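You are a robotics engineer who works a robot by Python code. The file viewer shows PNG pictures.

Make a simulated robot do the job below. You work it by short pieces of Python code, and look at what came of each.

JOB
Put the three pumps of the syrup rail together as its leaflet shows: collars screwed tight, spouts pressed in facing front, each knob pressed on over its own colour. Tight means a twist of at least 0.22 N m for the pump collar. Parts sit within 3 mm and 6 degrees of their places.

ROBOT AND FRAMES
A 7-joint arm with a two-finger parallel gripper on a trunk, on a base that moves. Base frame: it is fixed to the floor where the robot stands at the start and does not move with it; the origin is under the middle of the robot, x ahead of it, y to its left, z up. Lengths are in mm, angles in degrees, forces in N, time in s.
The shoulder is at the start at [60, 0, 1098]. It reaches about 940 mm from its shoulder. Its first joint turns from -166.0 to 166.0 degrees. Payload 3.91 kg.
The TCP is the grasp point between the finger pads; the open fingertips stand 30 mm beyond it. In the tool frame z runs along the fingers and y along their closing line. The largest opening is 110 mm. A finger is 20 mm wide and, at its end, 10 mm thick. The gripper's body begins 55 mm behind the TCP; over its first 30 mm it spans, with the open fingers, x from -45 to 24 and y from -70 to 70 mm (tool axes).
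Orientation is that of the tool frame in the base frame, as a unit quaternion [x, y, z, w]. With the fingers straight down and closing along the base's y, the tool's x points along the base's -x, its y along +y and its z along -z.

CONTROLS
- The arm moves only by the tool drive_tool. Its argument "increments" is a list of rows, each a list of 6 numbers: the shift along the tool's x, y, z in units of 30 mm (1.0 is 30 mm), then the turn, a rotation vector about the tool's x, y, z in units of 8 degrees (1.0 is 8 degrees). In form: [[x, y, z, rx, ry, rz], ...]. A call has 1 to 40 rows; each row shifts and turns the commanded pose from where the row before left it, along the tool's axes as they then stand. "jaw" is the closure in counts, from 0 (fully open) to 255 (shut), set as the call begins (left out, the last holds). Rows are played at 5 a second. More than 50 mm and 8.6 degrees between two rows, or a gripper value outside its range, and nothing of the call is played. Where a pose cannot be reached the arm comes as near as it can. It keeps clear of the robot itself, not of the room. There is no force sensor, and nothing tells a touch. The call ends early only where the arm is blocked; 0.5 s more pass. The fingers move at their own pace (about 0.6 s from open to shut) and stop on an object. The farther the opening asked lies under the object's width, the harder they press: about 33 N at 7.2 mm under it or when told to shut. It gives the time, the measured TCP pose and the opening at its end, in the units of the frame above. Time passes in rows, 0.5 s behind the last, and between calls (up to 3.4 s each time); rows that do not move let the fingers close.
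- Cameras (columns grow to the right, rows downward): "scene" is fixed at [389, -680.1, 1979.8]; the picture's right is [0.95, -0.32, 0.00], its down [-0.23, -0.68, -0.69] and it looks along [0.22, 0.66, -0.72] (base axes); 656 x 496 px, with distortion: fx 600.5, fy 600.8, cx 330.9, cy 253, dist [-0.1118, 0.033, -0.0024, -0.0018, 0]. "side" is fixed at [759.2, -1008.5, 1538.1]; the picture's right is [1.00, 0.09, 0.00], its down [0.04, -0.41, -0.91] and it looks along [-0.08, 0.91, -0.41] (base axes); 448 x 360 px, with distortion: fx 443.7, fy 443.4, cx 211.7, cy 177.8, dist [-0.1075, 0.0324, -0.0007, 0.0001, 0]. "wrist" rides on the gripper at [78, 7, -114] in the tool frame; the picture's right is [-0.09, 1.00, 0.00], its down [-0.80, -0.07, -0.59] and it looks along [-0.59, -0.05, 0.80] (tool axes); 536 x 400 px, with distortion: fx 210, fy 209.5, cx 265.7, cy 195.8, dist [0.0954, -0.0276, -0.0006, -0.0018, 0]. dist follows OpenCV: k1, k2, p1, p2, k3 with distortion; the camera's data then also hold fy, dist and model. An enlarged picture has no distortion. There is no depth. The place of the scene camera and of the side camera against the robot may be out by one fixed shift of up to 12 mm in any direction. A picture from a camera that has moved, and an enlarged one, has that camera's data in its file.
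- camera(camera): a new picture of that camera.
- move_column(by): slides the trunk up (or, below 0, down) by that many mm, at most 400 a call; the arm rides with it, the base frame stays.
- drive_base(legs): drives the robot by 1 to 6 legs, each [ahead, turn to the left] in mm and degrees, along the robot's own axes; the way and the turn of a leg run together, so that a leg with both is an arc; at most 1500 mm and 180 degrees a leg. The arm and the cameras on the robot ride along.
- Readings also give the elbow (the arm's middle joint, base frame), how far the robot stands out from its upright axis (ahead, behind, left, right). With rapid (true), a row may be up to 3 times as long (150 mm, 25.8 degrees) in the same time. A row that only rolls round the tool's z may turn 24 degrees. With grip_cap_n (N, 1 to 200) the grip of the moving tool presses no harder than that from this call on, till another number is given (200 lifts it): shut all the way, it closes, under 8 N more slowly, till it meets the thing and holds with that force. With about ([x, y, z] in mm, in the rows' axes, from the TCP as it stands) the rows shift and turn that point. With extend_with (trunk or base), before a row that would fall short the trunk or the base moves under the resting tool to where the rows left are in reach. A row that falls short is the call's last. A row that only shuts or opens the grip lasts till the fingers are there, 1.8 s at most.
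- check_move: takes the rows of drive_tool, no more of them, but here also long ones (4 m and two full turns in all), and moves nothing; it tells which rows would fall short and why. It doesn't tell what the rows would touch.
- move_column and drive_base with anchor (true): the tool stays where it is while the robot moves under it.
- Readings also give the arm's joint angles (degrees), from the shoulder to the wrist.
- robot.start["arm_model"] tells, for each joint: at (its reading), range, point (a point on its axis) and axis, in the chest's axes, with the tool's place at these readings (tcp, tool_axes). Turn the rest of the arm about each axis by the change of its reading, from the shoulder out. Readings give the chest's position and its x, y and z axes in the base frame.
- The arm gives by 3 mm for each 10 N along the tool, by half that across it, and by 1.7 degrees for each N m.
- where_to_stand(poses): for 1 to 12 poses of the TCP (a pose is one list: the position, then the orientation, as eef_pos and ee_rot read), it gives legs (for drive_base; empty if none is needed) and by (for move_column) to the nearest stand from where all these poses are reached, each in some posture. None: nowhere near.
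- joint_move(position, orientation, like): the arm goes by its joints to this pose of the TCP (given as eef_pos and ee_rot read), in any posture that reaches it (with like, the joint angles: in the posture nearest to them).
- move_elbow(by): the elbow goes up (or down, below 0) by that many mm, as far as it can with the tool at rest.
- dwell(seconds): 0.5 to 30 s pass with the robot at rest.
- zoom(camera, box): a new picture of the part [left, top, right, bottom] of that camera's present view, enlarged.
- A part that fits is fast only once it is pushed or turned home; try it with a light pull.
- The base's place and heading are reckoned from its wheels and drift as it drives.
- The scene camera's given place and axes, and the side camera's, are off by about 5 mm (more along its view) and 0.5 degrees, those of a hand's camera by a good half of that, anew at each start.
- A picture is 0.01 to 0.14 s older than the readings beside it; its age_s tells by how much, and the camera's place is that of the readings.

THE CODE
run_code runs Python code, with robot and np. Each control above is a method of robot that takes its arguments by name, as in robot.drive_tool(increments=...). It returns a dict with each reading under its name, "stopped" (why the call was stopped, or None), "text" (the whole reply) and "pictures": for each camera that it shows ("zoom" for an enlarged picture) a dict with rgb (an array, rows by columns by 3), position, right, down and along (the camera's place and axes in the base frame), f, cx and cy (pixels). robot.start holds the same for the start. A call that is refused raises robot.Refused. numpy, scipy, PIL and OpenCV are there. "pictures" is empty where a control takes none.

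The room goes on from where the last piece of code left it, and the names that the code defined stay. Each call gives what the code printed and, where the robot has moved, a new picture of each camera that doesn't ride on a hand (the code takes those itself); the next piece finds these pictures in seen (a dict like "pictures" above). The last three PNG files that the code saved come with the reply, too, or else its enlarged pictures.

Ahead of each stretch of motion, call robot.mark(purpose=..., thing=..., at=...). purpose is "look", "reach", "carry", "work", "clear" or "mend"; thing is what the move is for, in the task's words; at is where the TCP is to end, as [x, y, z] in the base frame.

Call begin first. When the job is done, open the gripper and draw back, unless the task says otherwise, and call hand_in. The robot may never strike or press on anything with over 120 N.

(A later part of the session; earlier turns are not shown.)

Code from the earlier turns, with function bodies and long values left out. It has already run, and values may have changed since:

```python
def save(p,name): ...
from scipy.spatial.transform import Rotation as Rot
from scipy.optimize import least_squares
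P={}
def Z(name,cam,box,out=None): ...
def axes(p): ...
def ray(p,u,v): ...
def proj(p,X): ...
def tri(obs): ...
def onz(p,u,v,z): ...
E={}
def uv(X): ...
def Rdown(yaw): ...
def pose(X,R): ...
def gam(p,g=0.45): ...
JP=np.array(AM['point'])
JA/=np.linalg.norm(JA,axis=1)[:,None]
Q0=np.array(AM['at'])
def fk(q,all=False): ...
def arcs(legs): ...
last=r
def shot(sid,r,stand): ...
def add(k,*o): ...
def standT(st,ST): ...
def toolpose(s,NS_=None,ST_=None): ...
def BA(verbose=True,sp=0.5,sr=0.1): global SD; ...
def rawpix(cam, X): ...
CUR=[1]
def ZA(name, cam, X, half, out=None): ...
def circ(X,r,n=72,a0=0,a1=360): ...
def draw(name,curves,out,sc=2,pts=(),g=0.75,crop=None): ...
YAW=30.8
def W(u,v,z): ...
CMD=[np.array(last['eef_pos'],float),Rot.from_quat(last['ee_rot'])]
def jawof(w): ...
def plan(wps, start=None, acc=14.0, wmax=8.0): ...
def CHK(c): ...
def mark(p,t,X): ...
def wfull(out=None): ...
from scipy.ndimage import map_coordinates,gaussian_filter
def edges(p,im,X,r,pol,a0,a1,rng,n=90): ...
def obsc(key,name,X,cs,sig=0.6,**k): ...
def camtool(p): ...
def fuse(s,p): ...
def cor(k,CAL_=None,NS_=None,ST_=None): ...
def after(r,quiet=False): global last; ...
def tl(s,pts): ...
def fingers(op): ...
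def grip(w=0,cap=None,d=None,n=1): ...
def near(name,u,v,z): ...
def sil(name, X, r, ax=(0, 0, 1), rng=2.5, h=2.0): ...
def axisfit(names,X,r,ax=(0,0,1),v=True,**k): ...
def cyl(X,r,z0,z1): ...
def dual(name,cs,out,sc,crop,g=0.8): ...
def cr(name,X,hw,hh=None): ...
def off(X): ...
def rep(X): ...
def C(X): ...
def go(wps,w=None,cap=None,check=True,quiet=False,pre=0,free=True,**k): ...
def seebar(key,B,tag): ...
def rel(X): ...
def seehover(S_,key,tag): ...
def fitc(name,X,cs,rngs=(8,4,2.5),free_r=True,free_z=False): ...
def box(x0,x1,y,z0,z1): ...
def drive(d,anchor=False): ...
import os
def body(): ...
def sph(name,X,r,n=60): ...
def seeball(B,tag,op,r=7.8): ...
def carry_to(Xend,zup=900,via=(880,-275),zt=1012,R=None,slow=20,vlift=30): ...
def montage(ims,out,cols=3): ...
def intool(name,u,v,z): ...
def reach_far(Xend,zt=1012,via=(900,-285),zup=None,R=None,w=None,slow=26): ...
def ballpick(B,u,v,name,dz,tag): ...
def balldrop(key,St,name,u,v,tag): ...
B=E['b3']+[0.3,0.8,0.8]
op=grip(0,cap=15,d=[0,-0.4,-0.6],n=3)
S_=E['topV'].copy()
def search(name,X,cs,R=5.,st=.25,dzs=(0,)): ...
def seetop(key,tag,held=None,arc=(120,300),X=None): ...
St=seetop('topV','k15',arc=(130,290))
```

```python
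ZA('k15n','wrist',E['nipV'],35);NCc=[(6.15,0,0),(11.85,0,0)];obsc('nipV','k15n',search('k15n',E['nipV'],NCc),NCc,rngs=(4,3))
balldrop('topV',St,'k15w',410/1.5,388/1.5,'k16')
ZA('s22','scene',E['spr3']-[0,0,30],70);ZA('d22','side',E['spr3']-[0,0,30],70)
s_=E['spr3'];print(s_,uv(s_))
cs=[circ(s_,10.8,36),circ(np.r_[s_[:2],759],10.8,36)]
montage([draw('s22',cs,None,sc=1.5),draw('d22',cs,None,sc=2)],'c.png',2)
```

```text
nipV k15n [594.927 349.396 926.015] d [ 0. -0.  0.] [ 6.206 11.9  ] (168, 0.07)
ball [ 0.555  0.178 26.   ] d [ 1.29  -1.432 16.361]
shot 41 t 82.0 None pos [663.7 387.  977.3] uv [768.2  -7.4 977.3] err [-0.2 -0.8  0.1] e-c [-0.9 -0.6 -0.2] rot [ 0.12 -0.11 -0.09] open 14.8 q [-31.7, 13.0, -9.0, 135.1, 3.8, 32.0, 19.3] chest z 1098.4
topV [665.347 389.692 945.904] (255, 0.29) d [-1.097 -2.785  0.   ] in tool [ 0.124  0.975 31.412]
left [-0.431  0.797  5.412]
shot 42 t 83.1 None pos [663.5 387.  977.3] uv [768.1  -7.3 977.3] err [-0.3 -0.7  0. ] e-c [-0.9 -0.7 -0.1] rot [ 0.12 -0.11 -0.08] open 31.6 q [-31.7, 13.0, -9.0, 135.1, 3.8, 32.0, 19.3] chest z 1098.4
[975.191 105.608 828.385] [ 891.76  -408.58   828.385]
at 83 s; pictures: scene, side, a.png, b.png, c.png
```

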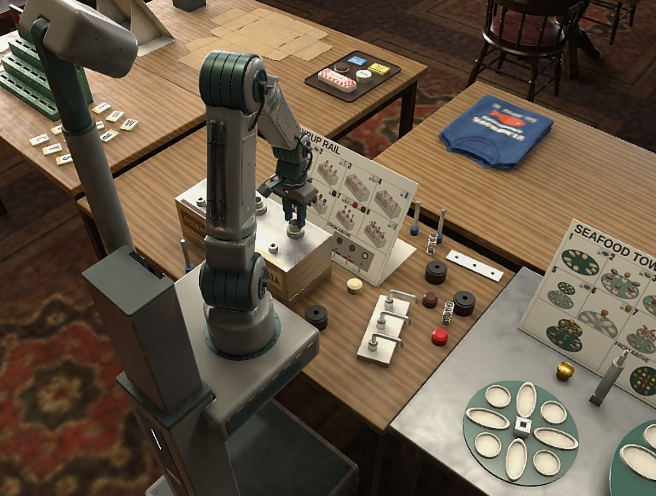

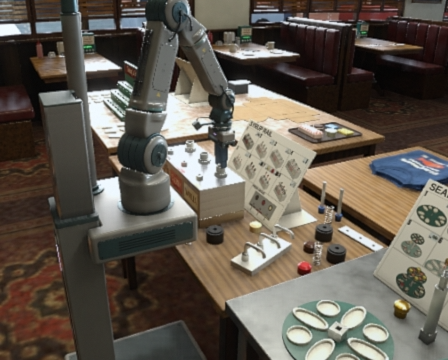

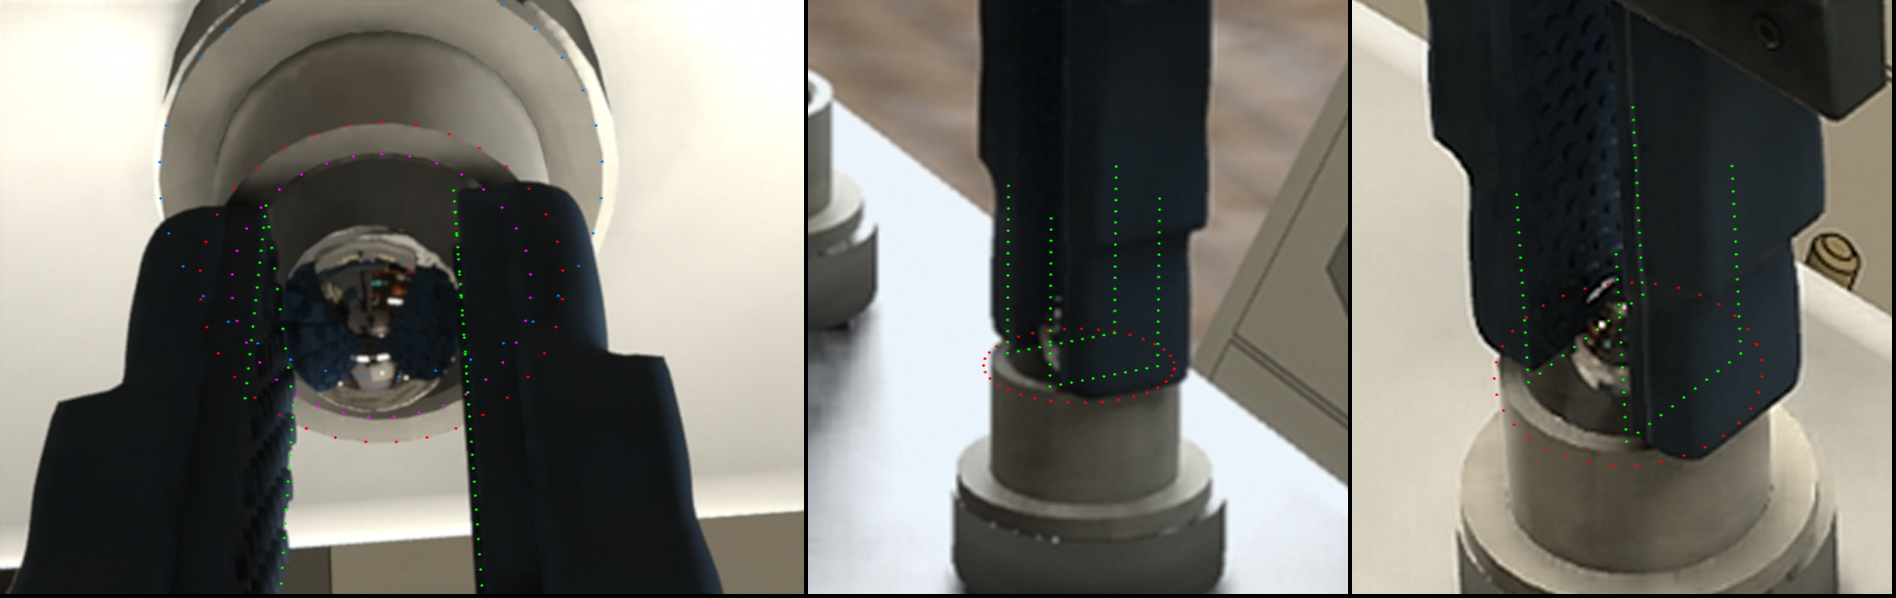

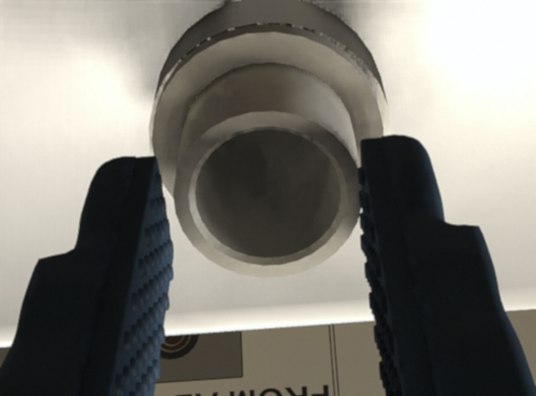

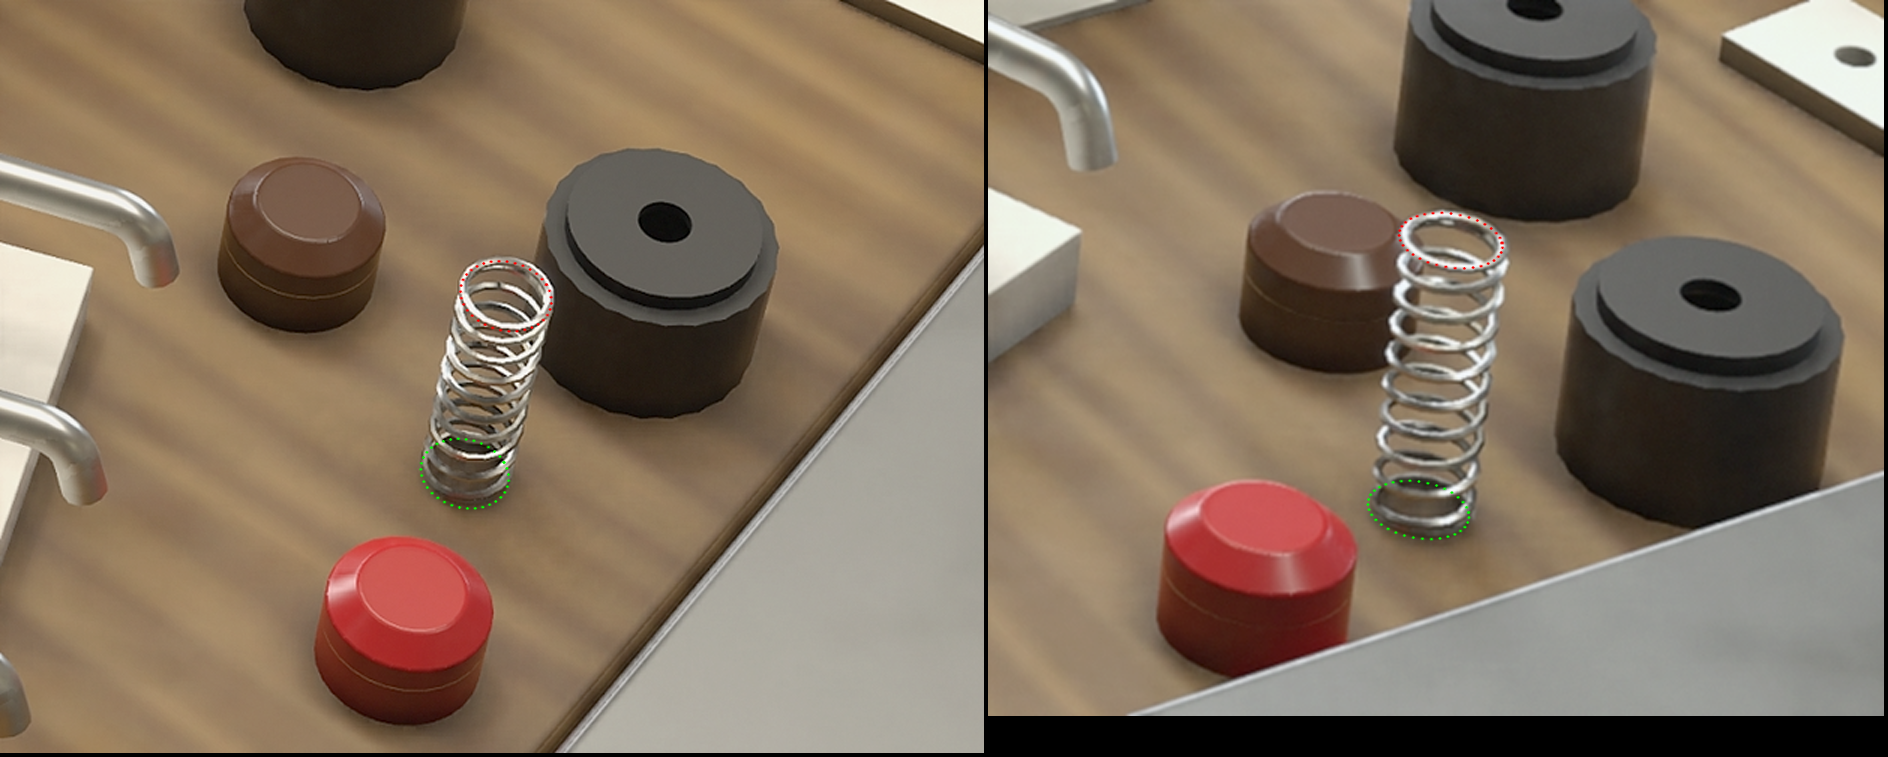

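```python
def armpts(q,r=None):
    r=r or last;X,M,pts=fk(q,True);ch=np.array(r['chest position']);A=np.array(r['chest axes'])
    return ch+X@A,A.T@M,[ch+p@A for p in pts]
def frames(q):
    R=np.eye(3);t=np.zeros(3);out=[]
    for i in range(7):
        out.append((R@JP[i]+t,R@JA[i]))
        Ri=Rot.from_rotvec(JA[i]*np.radians(q[i]-Q0[i])).as_matrix();t=t+R@(JP[i]-Ri@JP[i]);R=R@Ri
    return out
def ring(c,ax,r,n=40):
    a=np.cross(ax,[0.3,0.2,1.]);a/=np.linalg.norm(a);b=np.cross(ax,a);t=np.linspace(0,2*np.pi,n,endpoint=False);return c+r*(np.outer(np.cos(t),a)+np.outer(np.sin(t),b))
q=last['joint angles'];X,M,pts=armpts(q);T,Mt=toolpose(CUR[0]);A=np.array(last['chest axes']);F=frames(q)
wr=T-205*Mt[:,2];a6=F[5][1]@A;a5=F[4][1]@A
cs=[np.r_[ring(wr+a6*40,a6,42),ring(wr-a6*40,a6,42)],np.r_[ring(T-Mt[:,2]*135,Mt[:,2],40),ring(T-Mt[:,2]*105,Mt[:,2],40)],np.r_[ring(wr-a5*80,a5,45),ring(wr-a5*160,a5,45)]]
ZA('g10','side',wr-[0,0,20],190);ZA('g11','scene',wr-[0,0,20],190)
montage([draw('g10',cs,None,sc=2,g=.6),draw('g11',cs,None,sc=1.5,g=.6)],'a.png',2)
```

```text
at 83 s; pictures: a.png
```

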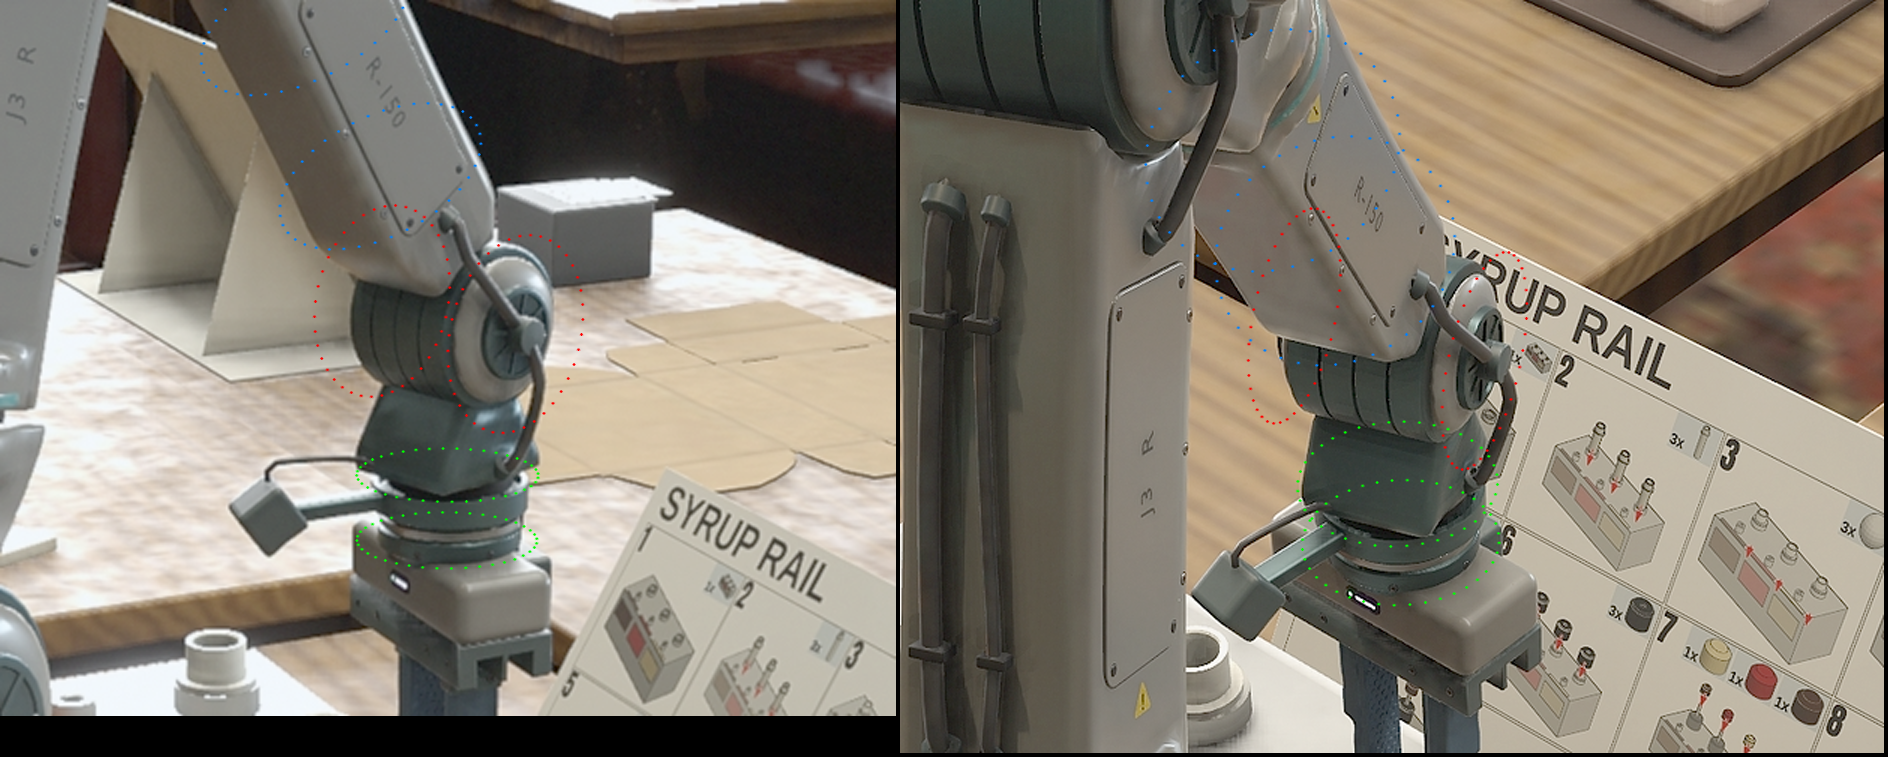

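```python
def ik(X,R,q0,r=None,j3=None):
    r=r or last;ch=np.array(r['chest position']);A=np.array(r['chest axes']);Xc=A@(X-ch);Rc=A@R.as_matrix();j3=q0[2] if j3 is None else j3
    def f(q):
        x,m=fk(q);return np.r_[x-Xc,Rot.from_matrix(m@Rc.T).as_rotvec()*300,(q[2]-j3)*.5]
    s=least_squares(f,q0);return s.x,np.abs(s.fun[:6]).max()
LF=np.array([W(874+(1025-874)*t,v,760+(1019-760)*t) for t in np.linspace(0,1,40) for v in np.linspace(-201,221,64)])
def rod(X,z0,r): return np.concatenate([circ(np.r_[X[:2],z],r,12) for z in np.linspace(z0,X[2],14)])
def clear(X,R,obst,op=40,q0=None,j3=-14):
    q,e=ik(rep(X),R,q0 if q0 is not None else [0,55,-14,70,14,55,0],j3=j3);_,M,pts=armpts(q);pts=[p+(X-rep(X)) for p in pts];M=R.as_matrix();out={}
    def seg(a,b,O):
        t=np.clip((O-a)@(b-a)/((b-a)@(b-a)),0,1);return np.linalg.norm(O-a-np.outer(t,b-a),axis=1).min()
    def bx(lo,hi,O):
        L=(O-X)@M;return np.linalg.norm(np.maximum(0,np.maximum(np.array(lo)-L,L-np.array(hi))),axis=1).min()
    for n,O in obst.items():
        d=dict(fore=seg(pts[4],pts[5],O)-42,link=seg(X-M[:,2]*205,X-M[:,2]*125,O)-42,body=bx([-24,-max(56,op/2+17),-100],[24,max(56,op/2+17),-55],O),box=bx([-45,-22,-100],[0,22,-55],O),cam=seg(X+M@[30,0,-118],X+M@[82,7,-118],O)-22,fing=min(bx([-10,op/2,-55],[10,op/2+16,30],O),bx([-10,-op/2-16,-55],[10,-op/2,30],O)))
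        k=min(d,key=d.get);out[n]=(k,round(d[k]))
    return out,np.round(q),round(e,1)
OBS=dict(leaf=LF,pl2=rod(E['pl2'],780,5.6),pl3=rod(E['pl3'],780,5.6))
s2=E['spr2'];print(uv(s2))
for dy in(0,10,20,30,45):
    for dz in(13,55): print(dy,dz,clear(s2+[0,0,dz],Rdown(YAW+dy),OBS,36))
```

```text
[1074.68  -239.729  826.27 ]
0 13 ({'leaf': ('cam', 10), 'pl2': ('body', 26), 'pl3': ('box', 14)}, array([  1.,  60., -14.,  74.,  17.,  47., -20.]), np.float64(0.0))
0 55 ({'leaf': ('cam', 12), 'pl2': ('fing', 48), 'pl3': ('fing', 37)}, array([  1.,  56., -14.,  75.,  15.,  51., -19.]), np.float64(0.0))
10 13 ({'leaf': ('fore', 20), 'pl2': ('body', 28), 'pl3': ('box', 14)}, array([  1.,  60., -14.,  74.,  17.,  47., -30.]), np.float64(0.0))
10 55 ({'leaf': ('link', 21), 'pl2': ('fing', 50), 'pl3': ('fing', 41)}, array([  1.,  56., -14.,  75.,  15.,  51., -29.]), np.float64(0.0))
20 13 ({'leaf': ('fore', 20), 'pl2': ('body', 35), 'pl3': ('box', 14)}, array([  1.,  60., -14.,  74.,  17.,  47., -40.]), np.float64(0.0))
20 55 ({'leaf': ('link', 21), 'pl2': ('fing', 53), 'pl3': ('fing', 38)}, array([  1.,  56., -14.,  75.,  15.,  51., -39.]), np.float64(0.0))
30 13 ({'leaf': ('fore', 20), 'pl2': ('box', 38), 'pl3': ('box', 13)}, array([  1.,  60., -14.,  74.,  17.,  47., -50.]), np.float64(0.0))
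30 55 ({'leaf': ('body', 20), 'pl2': ('fing', 58), 'pl3': ('fing', 35)}, array([  1.,  56., -14.,  75.,  15.,  51., -49.]), np.float64(0.0))
45 13 ({'leaf': ('fore', 20), 'pl2': ('box', 36), 'pl3': ('box', 14)}, array([  1.,  60., -14.,  74.,  17.,  47., -65.]), np.float64(0.0))
45 55 ({'leaf': ('body', 21), 'pl2': ('box', 65), 'pl3': ('fing', 28)}, array([  1.,  56., -14.,  75.,  15.,  51., -64.]), np.float64(0.0))
at 83 s; pictures: none, as the robot has not moved
```

```python
add('spr3',('s22',505/1.5,292/1.5),('d22',(1451-988)/2,238/2))
BA(sp=0.9)
for k in['spr1','spr2','spr3','topC','topR','topV']: print(k,E[k],SD[k])
s2=E['spr2'].copy();R2=Rdown(YAW+15);X=CMD[0].copy()
mark('reach','spring',s2+[0,0,13])
wp=[(np.r_[X[:2],1012],None,40,24),(C(W(900,-290,1005)),None,45,80),(C(W(1066,-305,900)),R2,36,35),(C(s2+[0,0,54]),None,18)]
def pathclear(wp,obst,op):
    rows,_=plan(wp);X,R=CMD[0].copy(),CMD[1];worst={};q=np.array(last['joint angles'],float);dW=toolpose(CUR[0])[0]-CMD[0]
    for r in rows:
        X=X+R.apply(np.array(r[:3])*30);R=R*Rot.from_rotvec(np.radians(np.array(r[3:])*8))
        o,q,e=clear(X+dW,R,obst,op,q0=q,j3=-14)
        for k,v in o.items():
            if k not in worst or v[1]<worst[k][1]: worst[k]=(*v,np.round(uv(X)))
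    print(len(rows),worst);return min(v[1] for v in worst.values())
assert pathclear(wp,OBS,38)>=14
go(wp,w=38)
def seespring(S_,tag):
    ZA(tag+'w','wrist',S_-[0,0,10],32);ZA(tag+'d','side',S_-[0,0,10],45);ZA(tag+'s','scene',S_-[0,0,10],45)
    cs=[circ(S_,10.2,36),circ(np.r_[S_[:2],760.5],10.2,36),tl(CUR[0],fingers(last['opening']+1))]
    montage([draw(tag+'w',cs,None,sc=1.5,g=1.),draw(tag+'d',cs,None,sc=2.4,crop=cr(tag+'d',S_-[0,0,10],90,124),g=1),draw(tag+'s',cs,None,sc=2.4,crop=cr(tag+'s',S_-[0,0,5],90,124),g=1)],'a.png',3)
seespring(s2,'p1')
```

```text
rms 0.619679153693507 [(('kC', 'd3'), array([ 2.9, -0.2])), (((10, 23.1, 30), 'w4a'), array([-3.2, -0.3]))]
{'scene': array([-0.077,  4.027,  1.796,  0.301,  0.357, -0.03 ]), 'side': array([-1.49 ,  2.631, -5.253, -0.085,  0.032, -0.149]), 'wrist': array([ 0.651, -3.458,  2.291, -0.049, -0.159, -0.047])} [0.326 0.365 0.546 0.111 0.087 0.07 ] {2: array([3.051, 1.89 , 0.081])}
spr1 [576.985 182.929 829.988] [0.715 1.559 1.802]
spr2 [1046.217  344.223  826.276] [1.004 1.224 1.499]
spr3 [975.784 106.189 828.231] [0.8   0.973 1.085]
topC [528.239 623.703 945.769] [0.659 0.648 0.779]
topR [596.923 508.234 945.891] [0.554 0.539 0.633]
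topV [666.448 391.317 945.861] [0.495 0.533 0.611]
18 {'leaf': ('link', 21, array([1072., -240.,  879.])), 'pl2': ('fing', 52, array([1072., -240.,  879.])), 'pl3': ('fing', 41, array([1072., -240.,  879.]))}
shot 43 t 87.2 None pos [1044.   340.8  879.8] uv [1071.3 -241.8  879.8] err [ 0.3 -1.5  0.4] e-c [-0.2 -1.   0.1] rot [0.12 0.01 0.17] open 37.8 q [1.4, 55.8, -13.0, 75.5, 14.2, 50.2, -33.7] chest z 1098.5
at 87 s; pictures: scene, side, a.png
```

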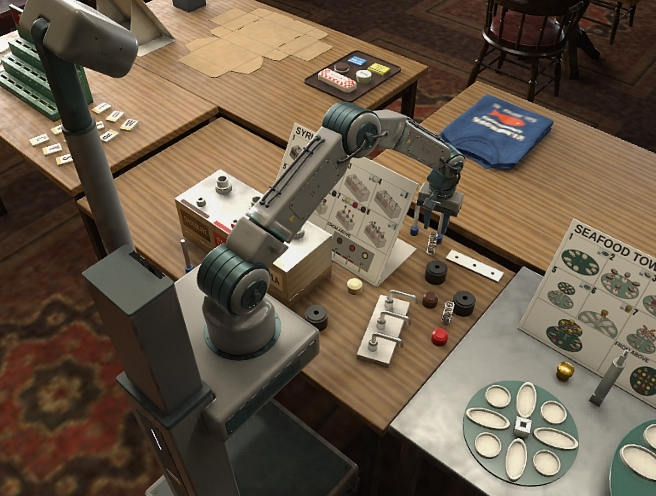

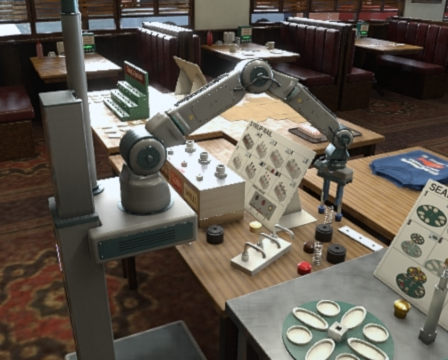

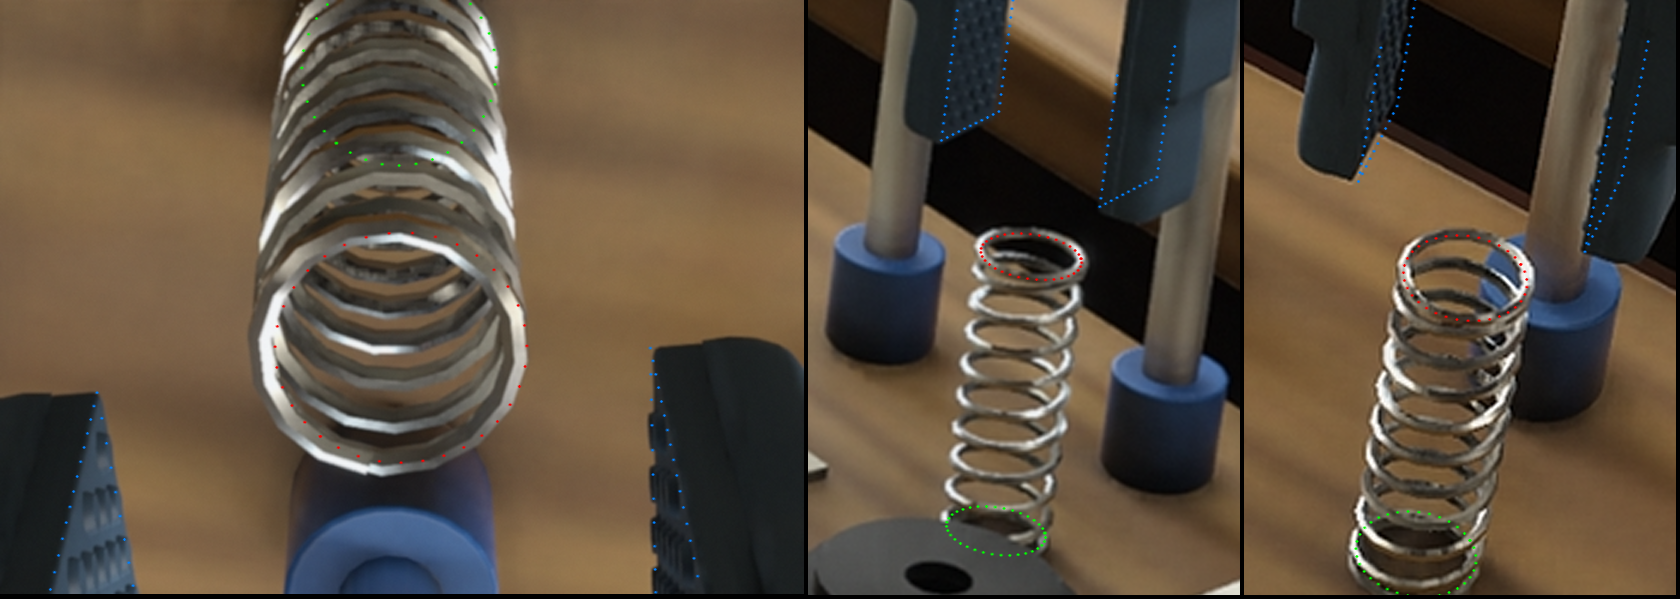

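```python
def springdown(S_,name,u,v,tag):
    T,M=toolpose(CUR[0]);st=intool(name,u,v,(M.T@(S_-T))[2]);print('spring in tool',st)
    G=CMD[0]+CMD[1].apply([st[0]*.9,st[1]*.8,st[2]-13])
    go([(G+[0,0,26],None,14,7),(G,None,12)])
    seespring(S_,tag)
add('spr2',('p1w',388/1.5,351/1.5,2))
springdown(s2,'p1w',388/1.5,351/1.5,'p2')
```

```text
spring in tool [-0.072  0.213 53.499]
shot 44 t 88.4 None pos [1044.6  342.7  838.8] uv [1072.8 -240.4  838.8] err [1.  0.3 0. ] e-c [-0.1 -0.5 -0.5] rot [0.15 0.01 0.14] open 37.8 q [1.9, 60.1, -12.1, 74.3, 14.6, 47.2, -33.8] chest z 1098.5
at 88 s; pictures: scene, side, a.png
```

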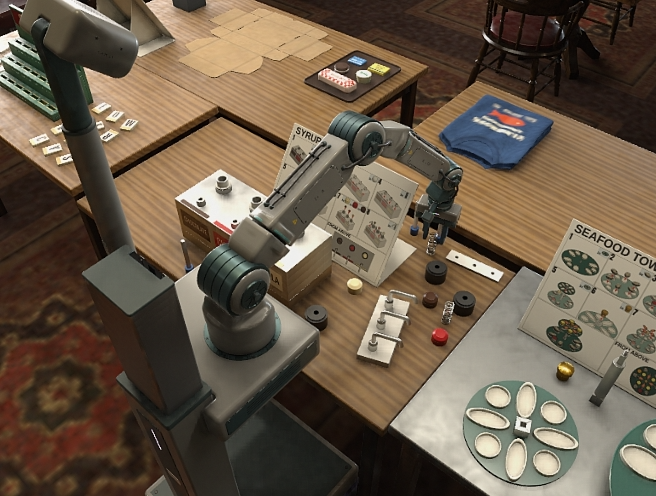

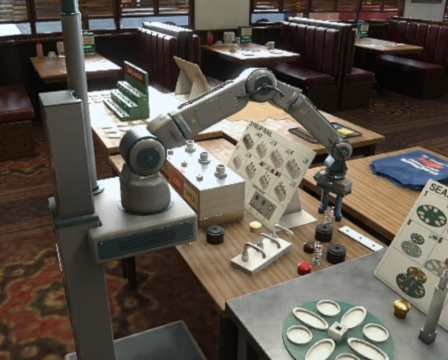

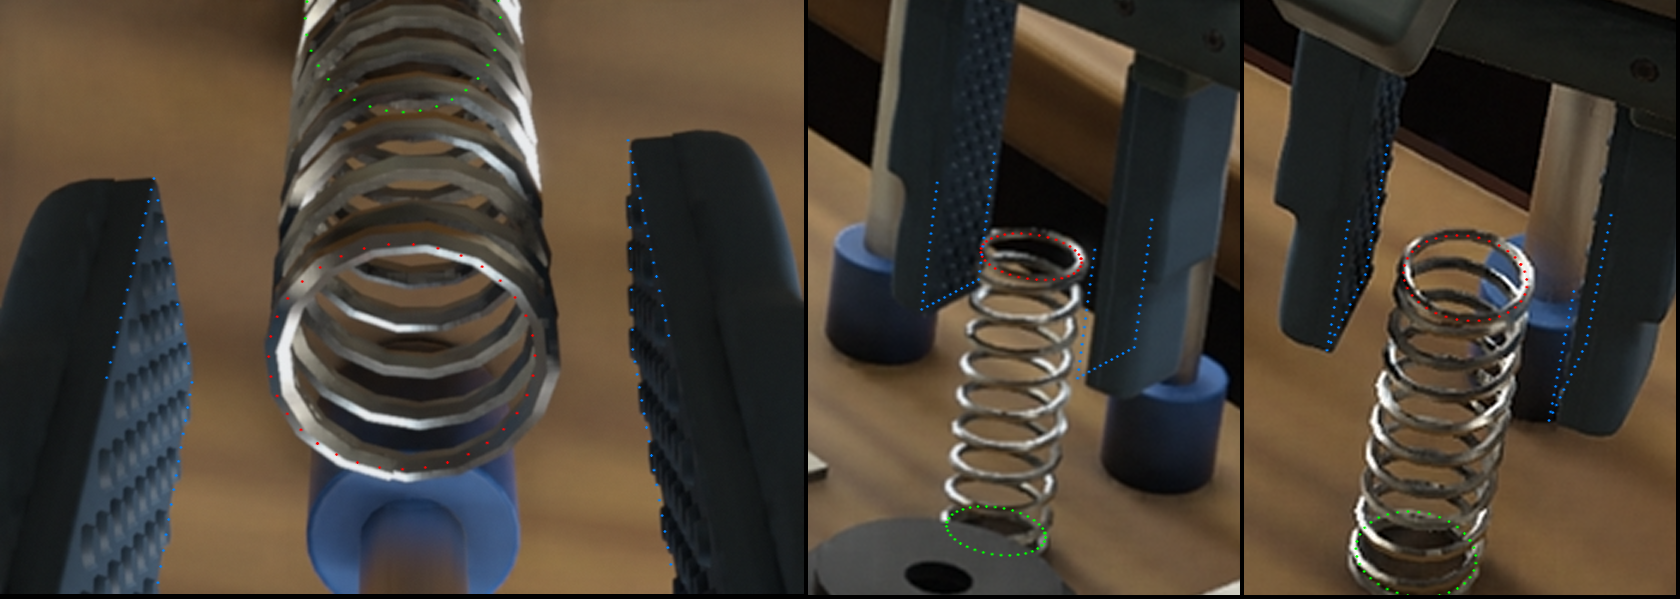

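```python
print(intool('p2w',414/1.5,360/1.5,12.6))
op=grip(0,cap=12,n=3);assert 18<op<24
seespring(s2,'p3');os.replace('a.png','b.png')
S_=E['topR'].copy();mark('carry','spring',S_+[0,0,33]);X=CMD[0].copy()
wp=[(X+[0,0,58],None,22,25),(C(W(1040,-310,925)),None,36,35),(C(W(880,-270,1056)),None,45,80),(C(np.r_[S_[:2],1056]),None,45,18),(C(S_+[0,0,79.5+9]),None,16)]
assert pathclear(wp,OBS,22)>=13
go(wp)
St=seetop('topR','p4',arc=(130,290))
ZA('p4x','wrist',St+[0,0,30],40,'c.png')
```

```text
[ 1.527  1.311 12.6  ]
shot 45 t 90.3 None pos [1044.8  342.8  838.5] uv [1073.  -240.5  838.5] err [ 1.2  0.4 -0.3] e-c [-0.2 -0.4 -0.5] rot [0.14 0.01 0.14] open 21.9 q [1.9, 60.1, -12.1, 74.2, 14.6, 47.2, -33.8] chest z 1098.5
21 {'leaf': ('body', 21, array([1068., -247.,  895.])), 'pl2': ('body', 39, array([1072., -240.,  854.])), 'pl3': ('box', 28, array([1072., -240.,  854.]))}
shot 46 t 95.0 None pos [ 595.   504.5 1033.8] uv [ 769.5  128.7 1033.8] err [ 1.1 -0.9  0.1] e-c [-0.5 -2.1  0.6] rot [0.17 0.   0.19] open 21.9 q [-40.1, 14.9, 1.0, 119.2, -0.3, 45.8, 25.6] chest z 1099.1
topR [597.021 507.475 945.891] (320, 0.36) d [ 0.098 -0.759  0.   ] in tool [-0.129  1.21  87.932]
at 95 s; pictures: scene, side, b.png, a.png, c.png
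```

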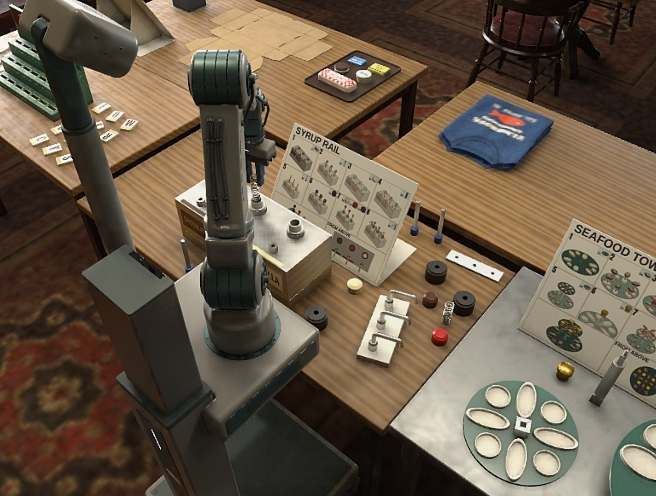

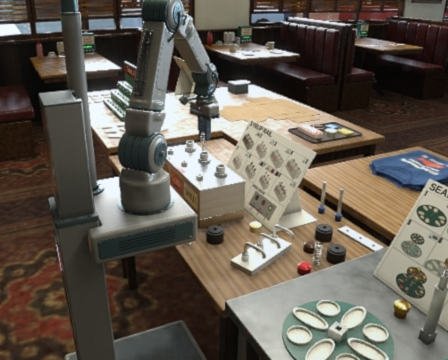

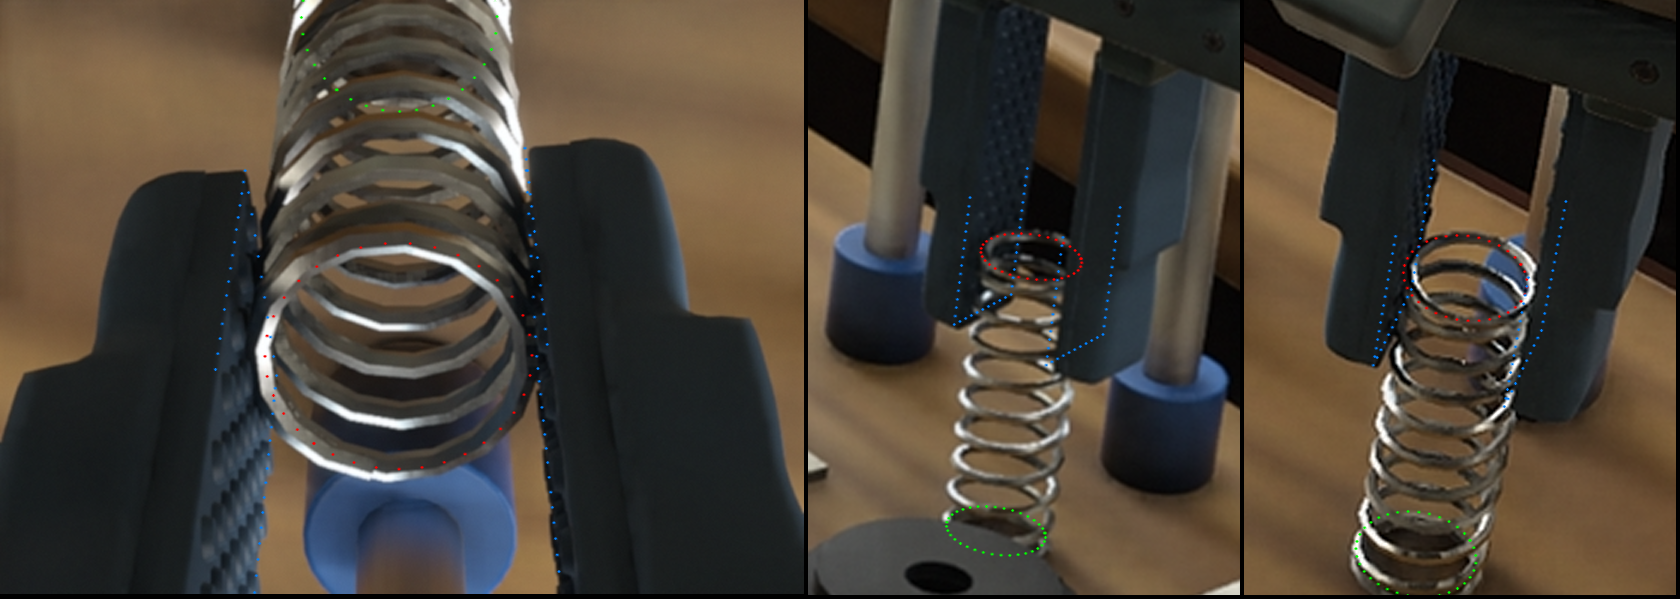

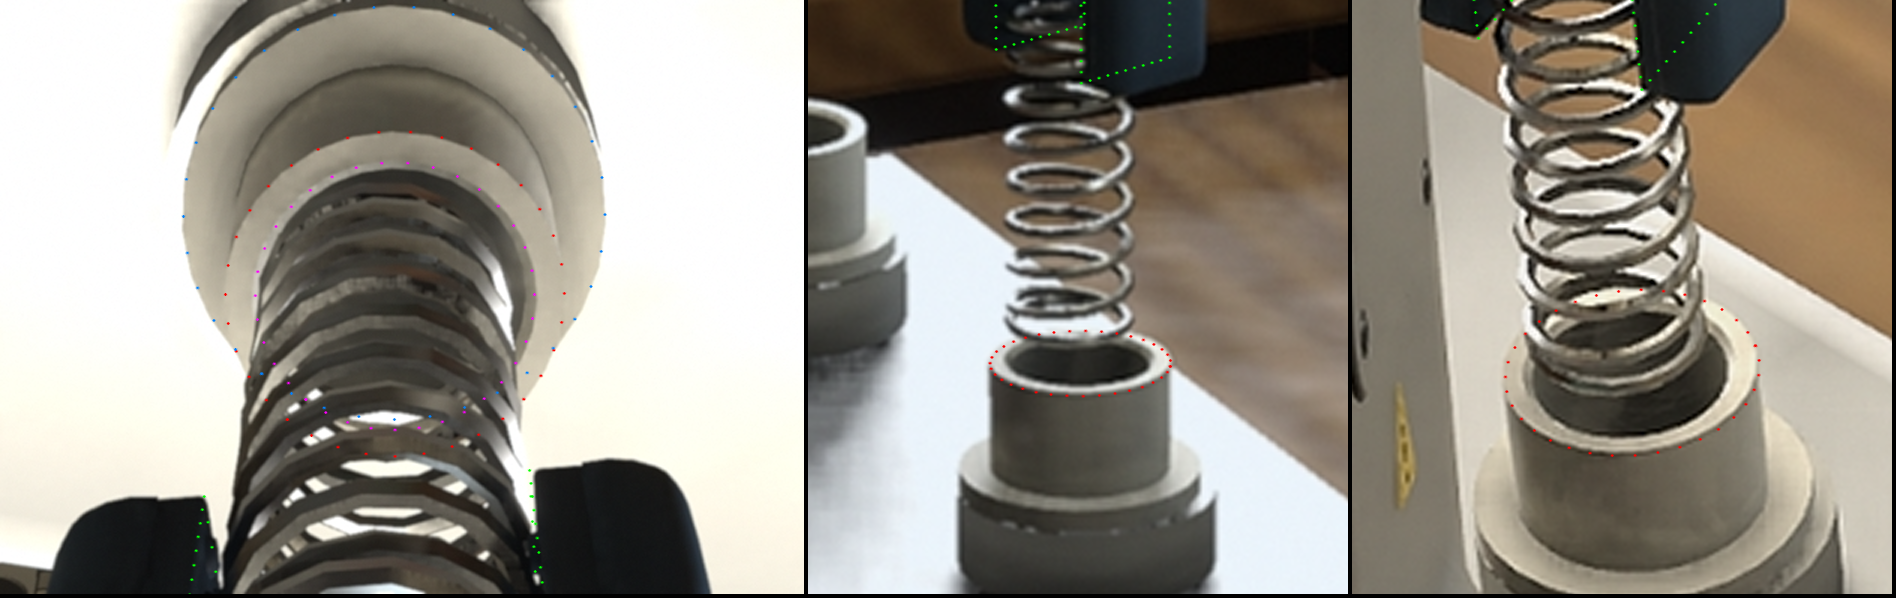

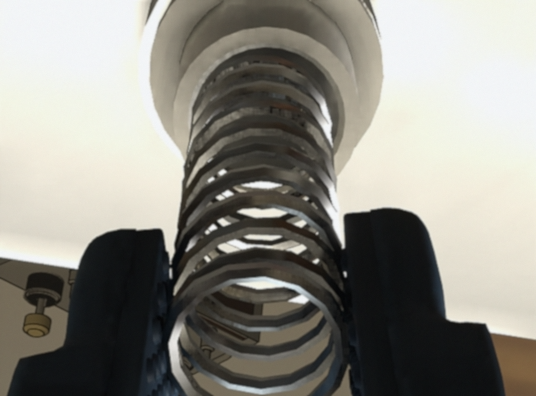

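```python
def camarc(s,h):
    a=np.degrees(np.arctan2(*toolpose(s)[1][1::-1,0]));return (a-h,a+h)
def rimin(name,S_):
    cs=[(15.9,0,0,170,370),(12.9,0,0,170,370),(21.3,-20,0,180,360)]
    return fitc(name,search(name,S_,cs,R=3,st=.25),cs,rngs=(2,2),free_r=False)[0]
def springoff(St,tag,L=78.3):
    T,M=toolpose(CUR[0]);Xb=T+M@[0,0,L];n=tag+'w'
    cs=[(11.3,0,0,*camarc(CUR[0],75))]
    Xw=fitc(n,search(n,Xb+M@[1,0,0],cs,R=3),cs,rngs=(3,2),free_r=False)[0];print('wrist: spring',M.T@(Xw-T),'minus barrel (base)',Xw-St)
    ims=[draw(n,[circ(Xw,11.3,48),circ(St,15.9,48)],None,sc=1.4,g=.7)]
    for k in 'ds':
        Sr=rimin(tag+k,St);Xk=Xw-St+Sr
        ims.append(draw(tag+k,[circ(Xk,11.3,36),circ(Sr,15.9,36)],None,sc=5,crop=cr(tag+k,Sr+[0,0,6],56,55),g=.8))
    montage(ims,'a.png',3);return Xw-St
d=springoff(St,'p4')
```

```text
wrist: spring [ 4.354  1.363 78.296] minus barrel (base) [-3.22  -3.15   9.627]
at 95 s; pictures: a.png
```

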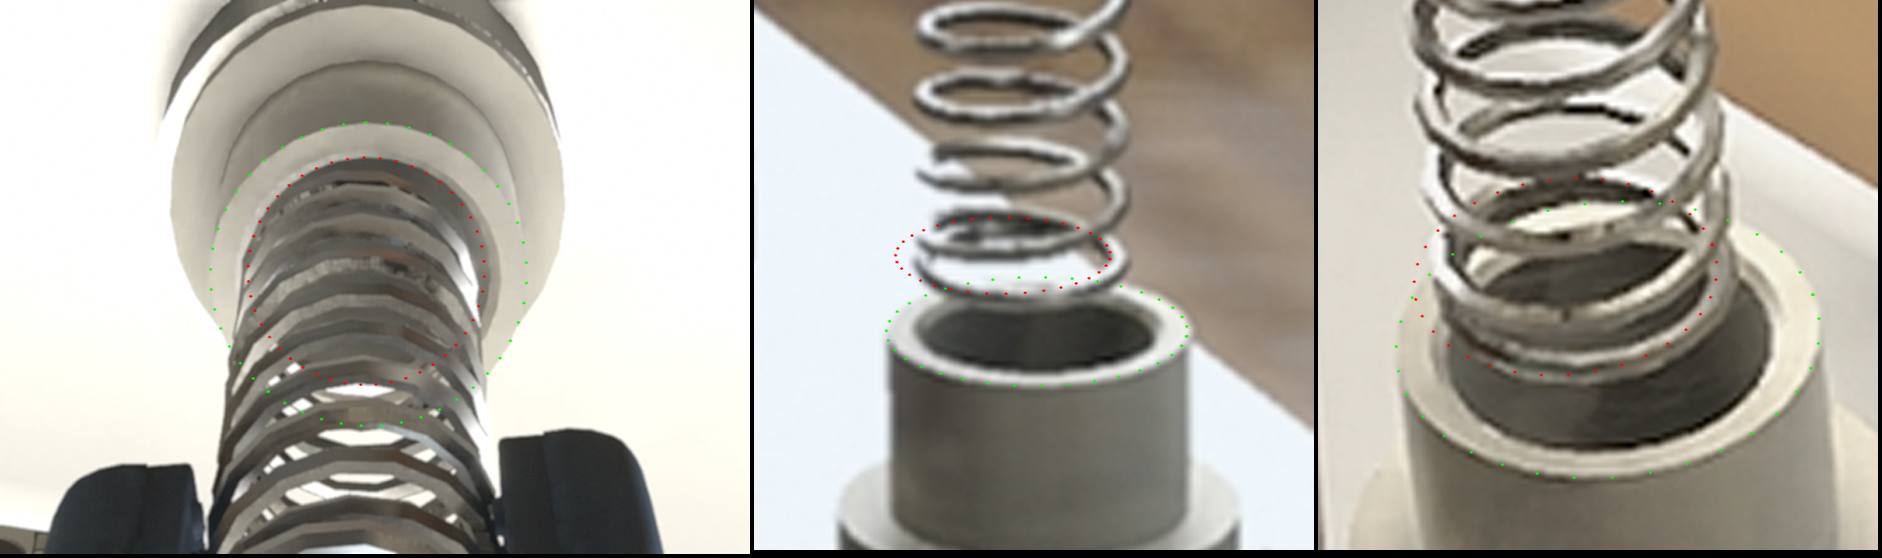

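```python
X=CMD[0]+[1.5,2.2,0]
go([(X+[0,0,-4],None,5,2),(X+[0,0,-15],None,6)])
St=seetop('topR','p5',arc=(130,290))
```

```text
shot 47 t 95.8 None pos [ 596.   508.4 1018.3] uv [ 772.2  131.5 1018.3] err [ 0.5  0.7 -0.4] e-c [-0.4  0.7  1.1] rot [0.06 0.06 0.12] open 21.9 q [-40.1, 16.8, 1.1, 119.5, -0.3, 43.7, 25.7] chest z 1099.1
topR [596.676 507.418 945.891] (301, 0.39) d [-0.247 -0.816  0.   ] in tool [ 3.366 -0.479 72.444]
at 96 s; pictures: scene, side, a.png
```

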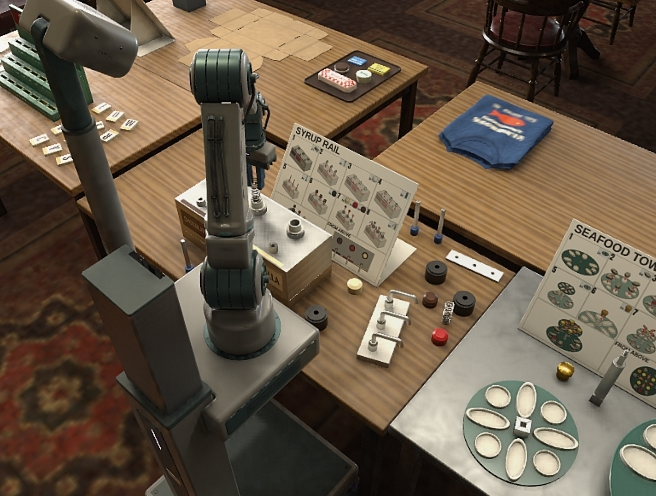

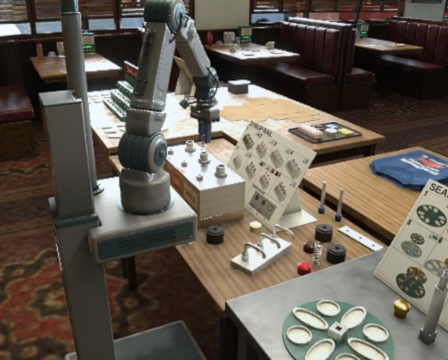

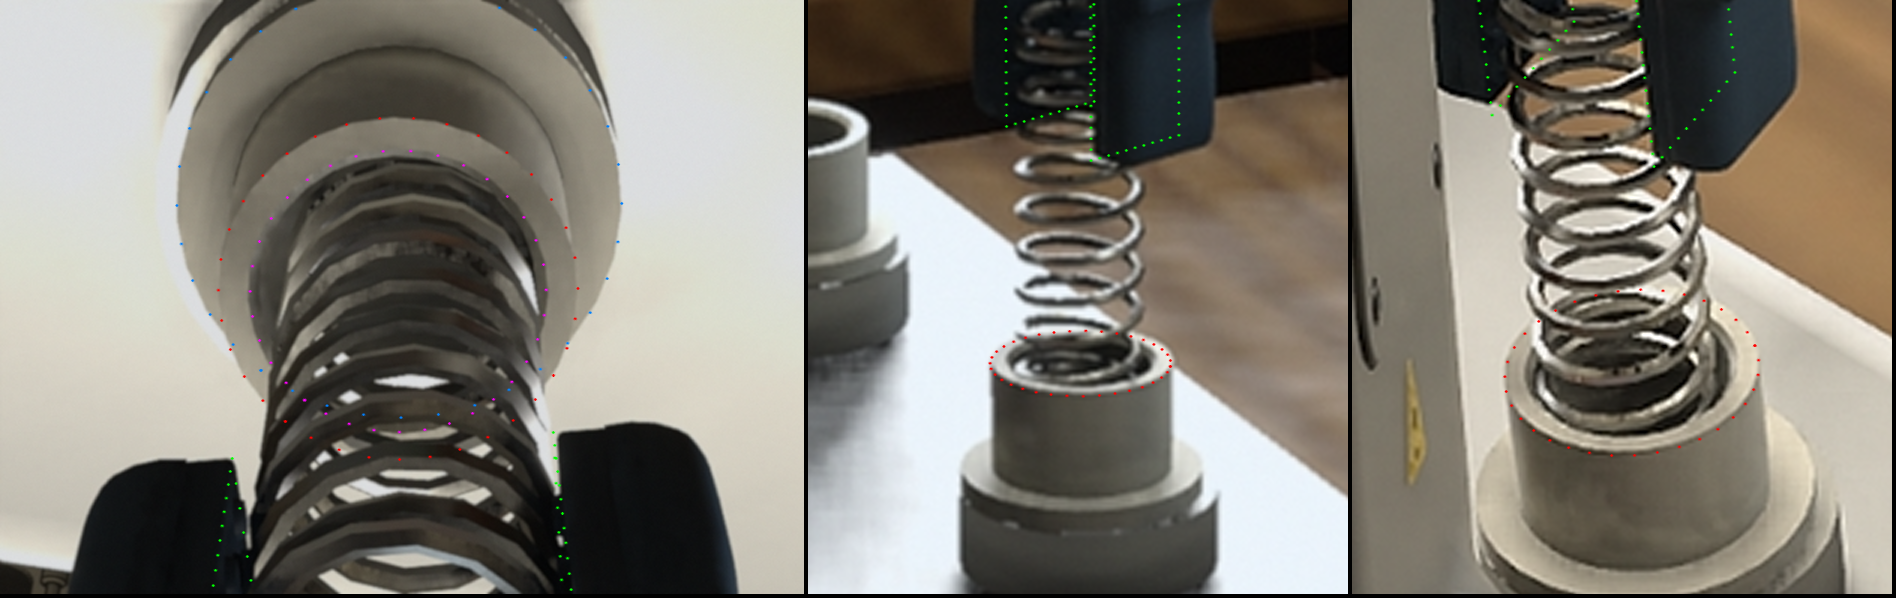

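```python
go([(CMD[0]+CMD[1].apply([1.2,-0.5,39]),None,13)])
ZA('p6s','scene',St+[0,0,10],40)
mark('clear','spring',St+[0,0,60]);grip(38,n=2)
ZA('p6w','wrist',St,40);ZA('p6t','scene',St+[0,0,10],40)
montage([draw('p6s',[],None,sc=2,crop=cr('p6s',St+[0,0,10],110)),P['p6w']['rgb'],draw('p6t',[],None,sc=2,crop=cr('p6t',St+[0,0,10],110))],'a.png')
```

```text
shot 48 t 97.0 None pos [595.9 508.  981.2] uv [772.  131.3 981.2] err [0.9 1.5 1.5] e-c [-0.6  1.  -0.7] rot [ 0.18 -0.    0.14] open 21.9 q [-40.1, 20.8, 1.1, 121.5, -0.5, 37.6, 25.9] chest z 1099.1
shot 49 t 97.8 None pos [595.7 508.1 981. ] uv [771.8 131.4 981. ] err [0.7 1.6 1.3] e-c [-0.6  1.  -0.8] rot [ 0.18 -0.    0.14] open 37.5 q [-40.1, 20.8, 1.1, 121.5, -0.6, 37.5, 25.9] chest z 1099.1
at 98 s; pictures: scene, side, a.png
```

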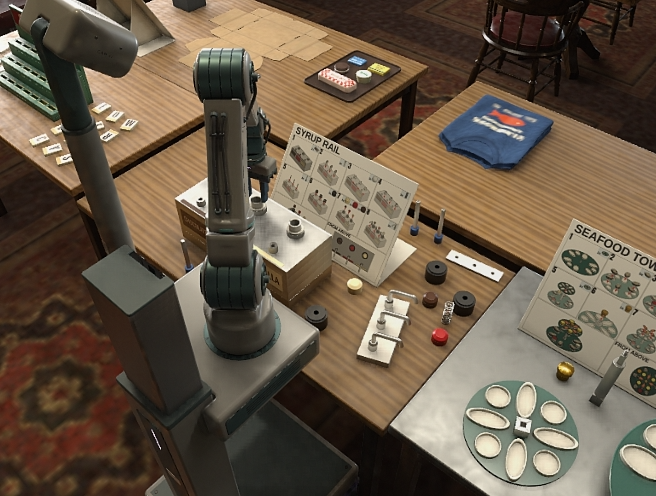

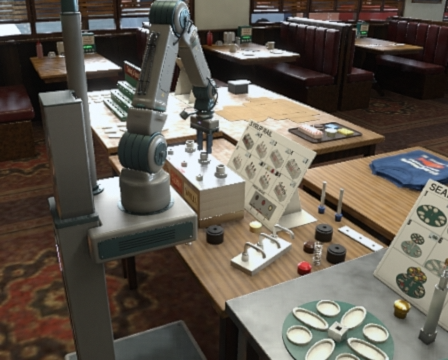

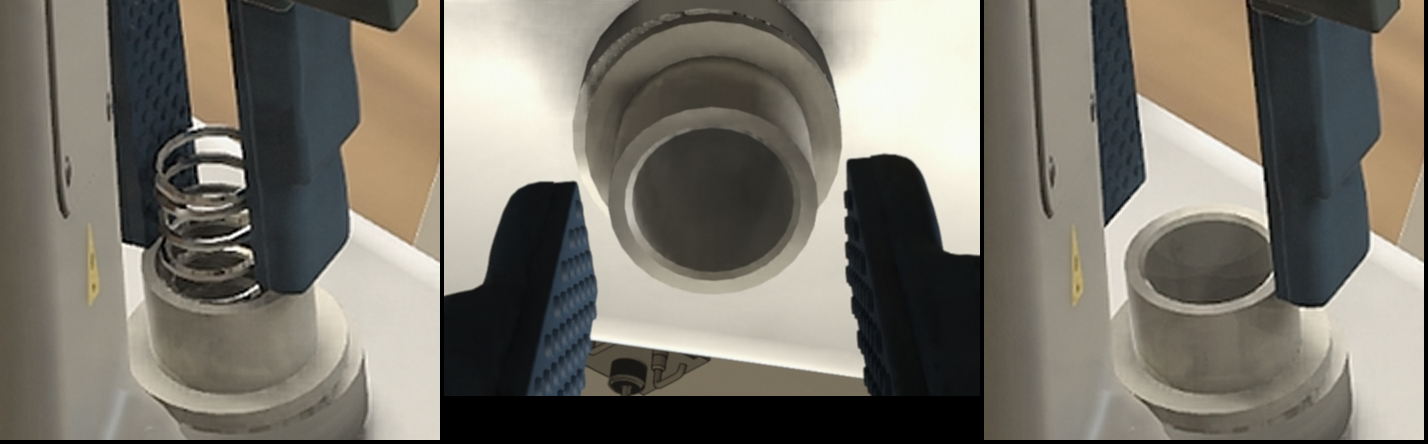

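```python
for n,o in dict(tip1=[('s4',208,355),('d2',305,244)],tip2=[('s4',246,243),('d2',354,210)],tip3=[('s4',281,137),('d2',401,179)]).items():
    X,e=tri([(cor(a),b,c) for a,b,c in o]);print(n,uv(X),e)
s3=E['spr3']-[0,0,1.5];X=CMD[0].copy()
mark('reach','spring',s3+[0,0,13])
go([(np.r_[X[:2],1012],None,40,24),(C(W(850,-260,1005)),None,45,80),(C(s3+[0,0,125]),None,40,40),(C(s3+[0,0,54]),None,22)])
seespring(s3,'p7')
```

```text
tip1 [ 717.57  -388.017  822.156] [0.639 0.639]
tip2 [ 782.275 -364.028  823.299] [0.268 0.268]
tip3 [ 849.311 -338.571  822.043] [0.218 0.218]
shot 50 t 102.0 None pos [973.  105.6 882. ] uv [ 889.9 -407.5  882. ] err [0.4 1.3 1.9] e-c [-2.2 -1.4  0.4] rot [0.14 0.1  0.1 ] open 37.5 q [23.2, 42.5, -10.7, 103.8, 12.9, 34.9, -57.5] chest z 1098.5
at 102 s; pictures: scene, side, a.png
```

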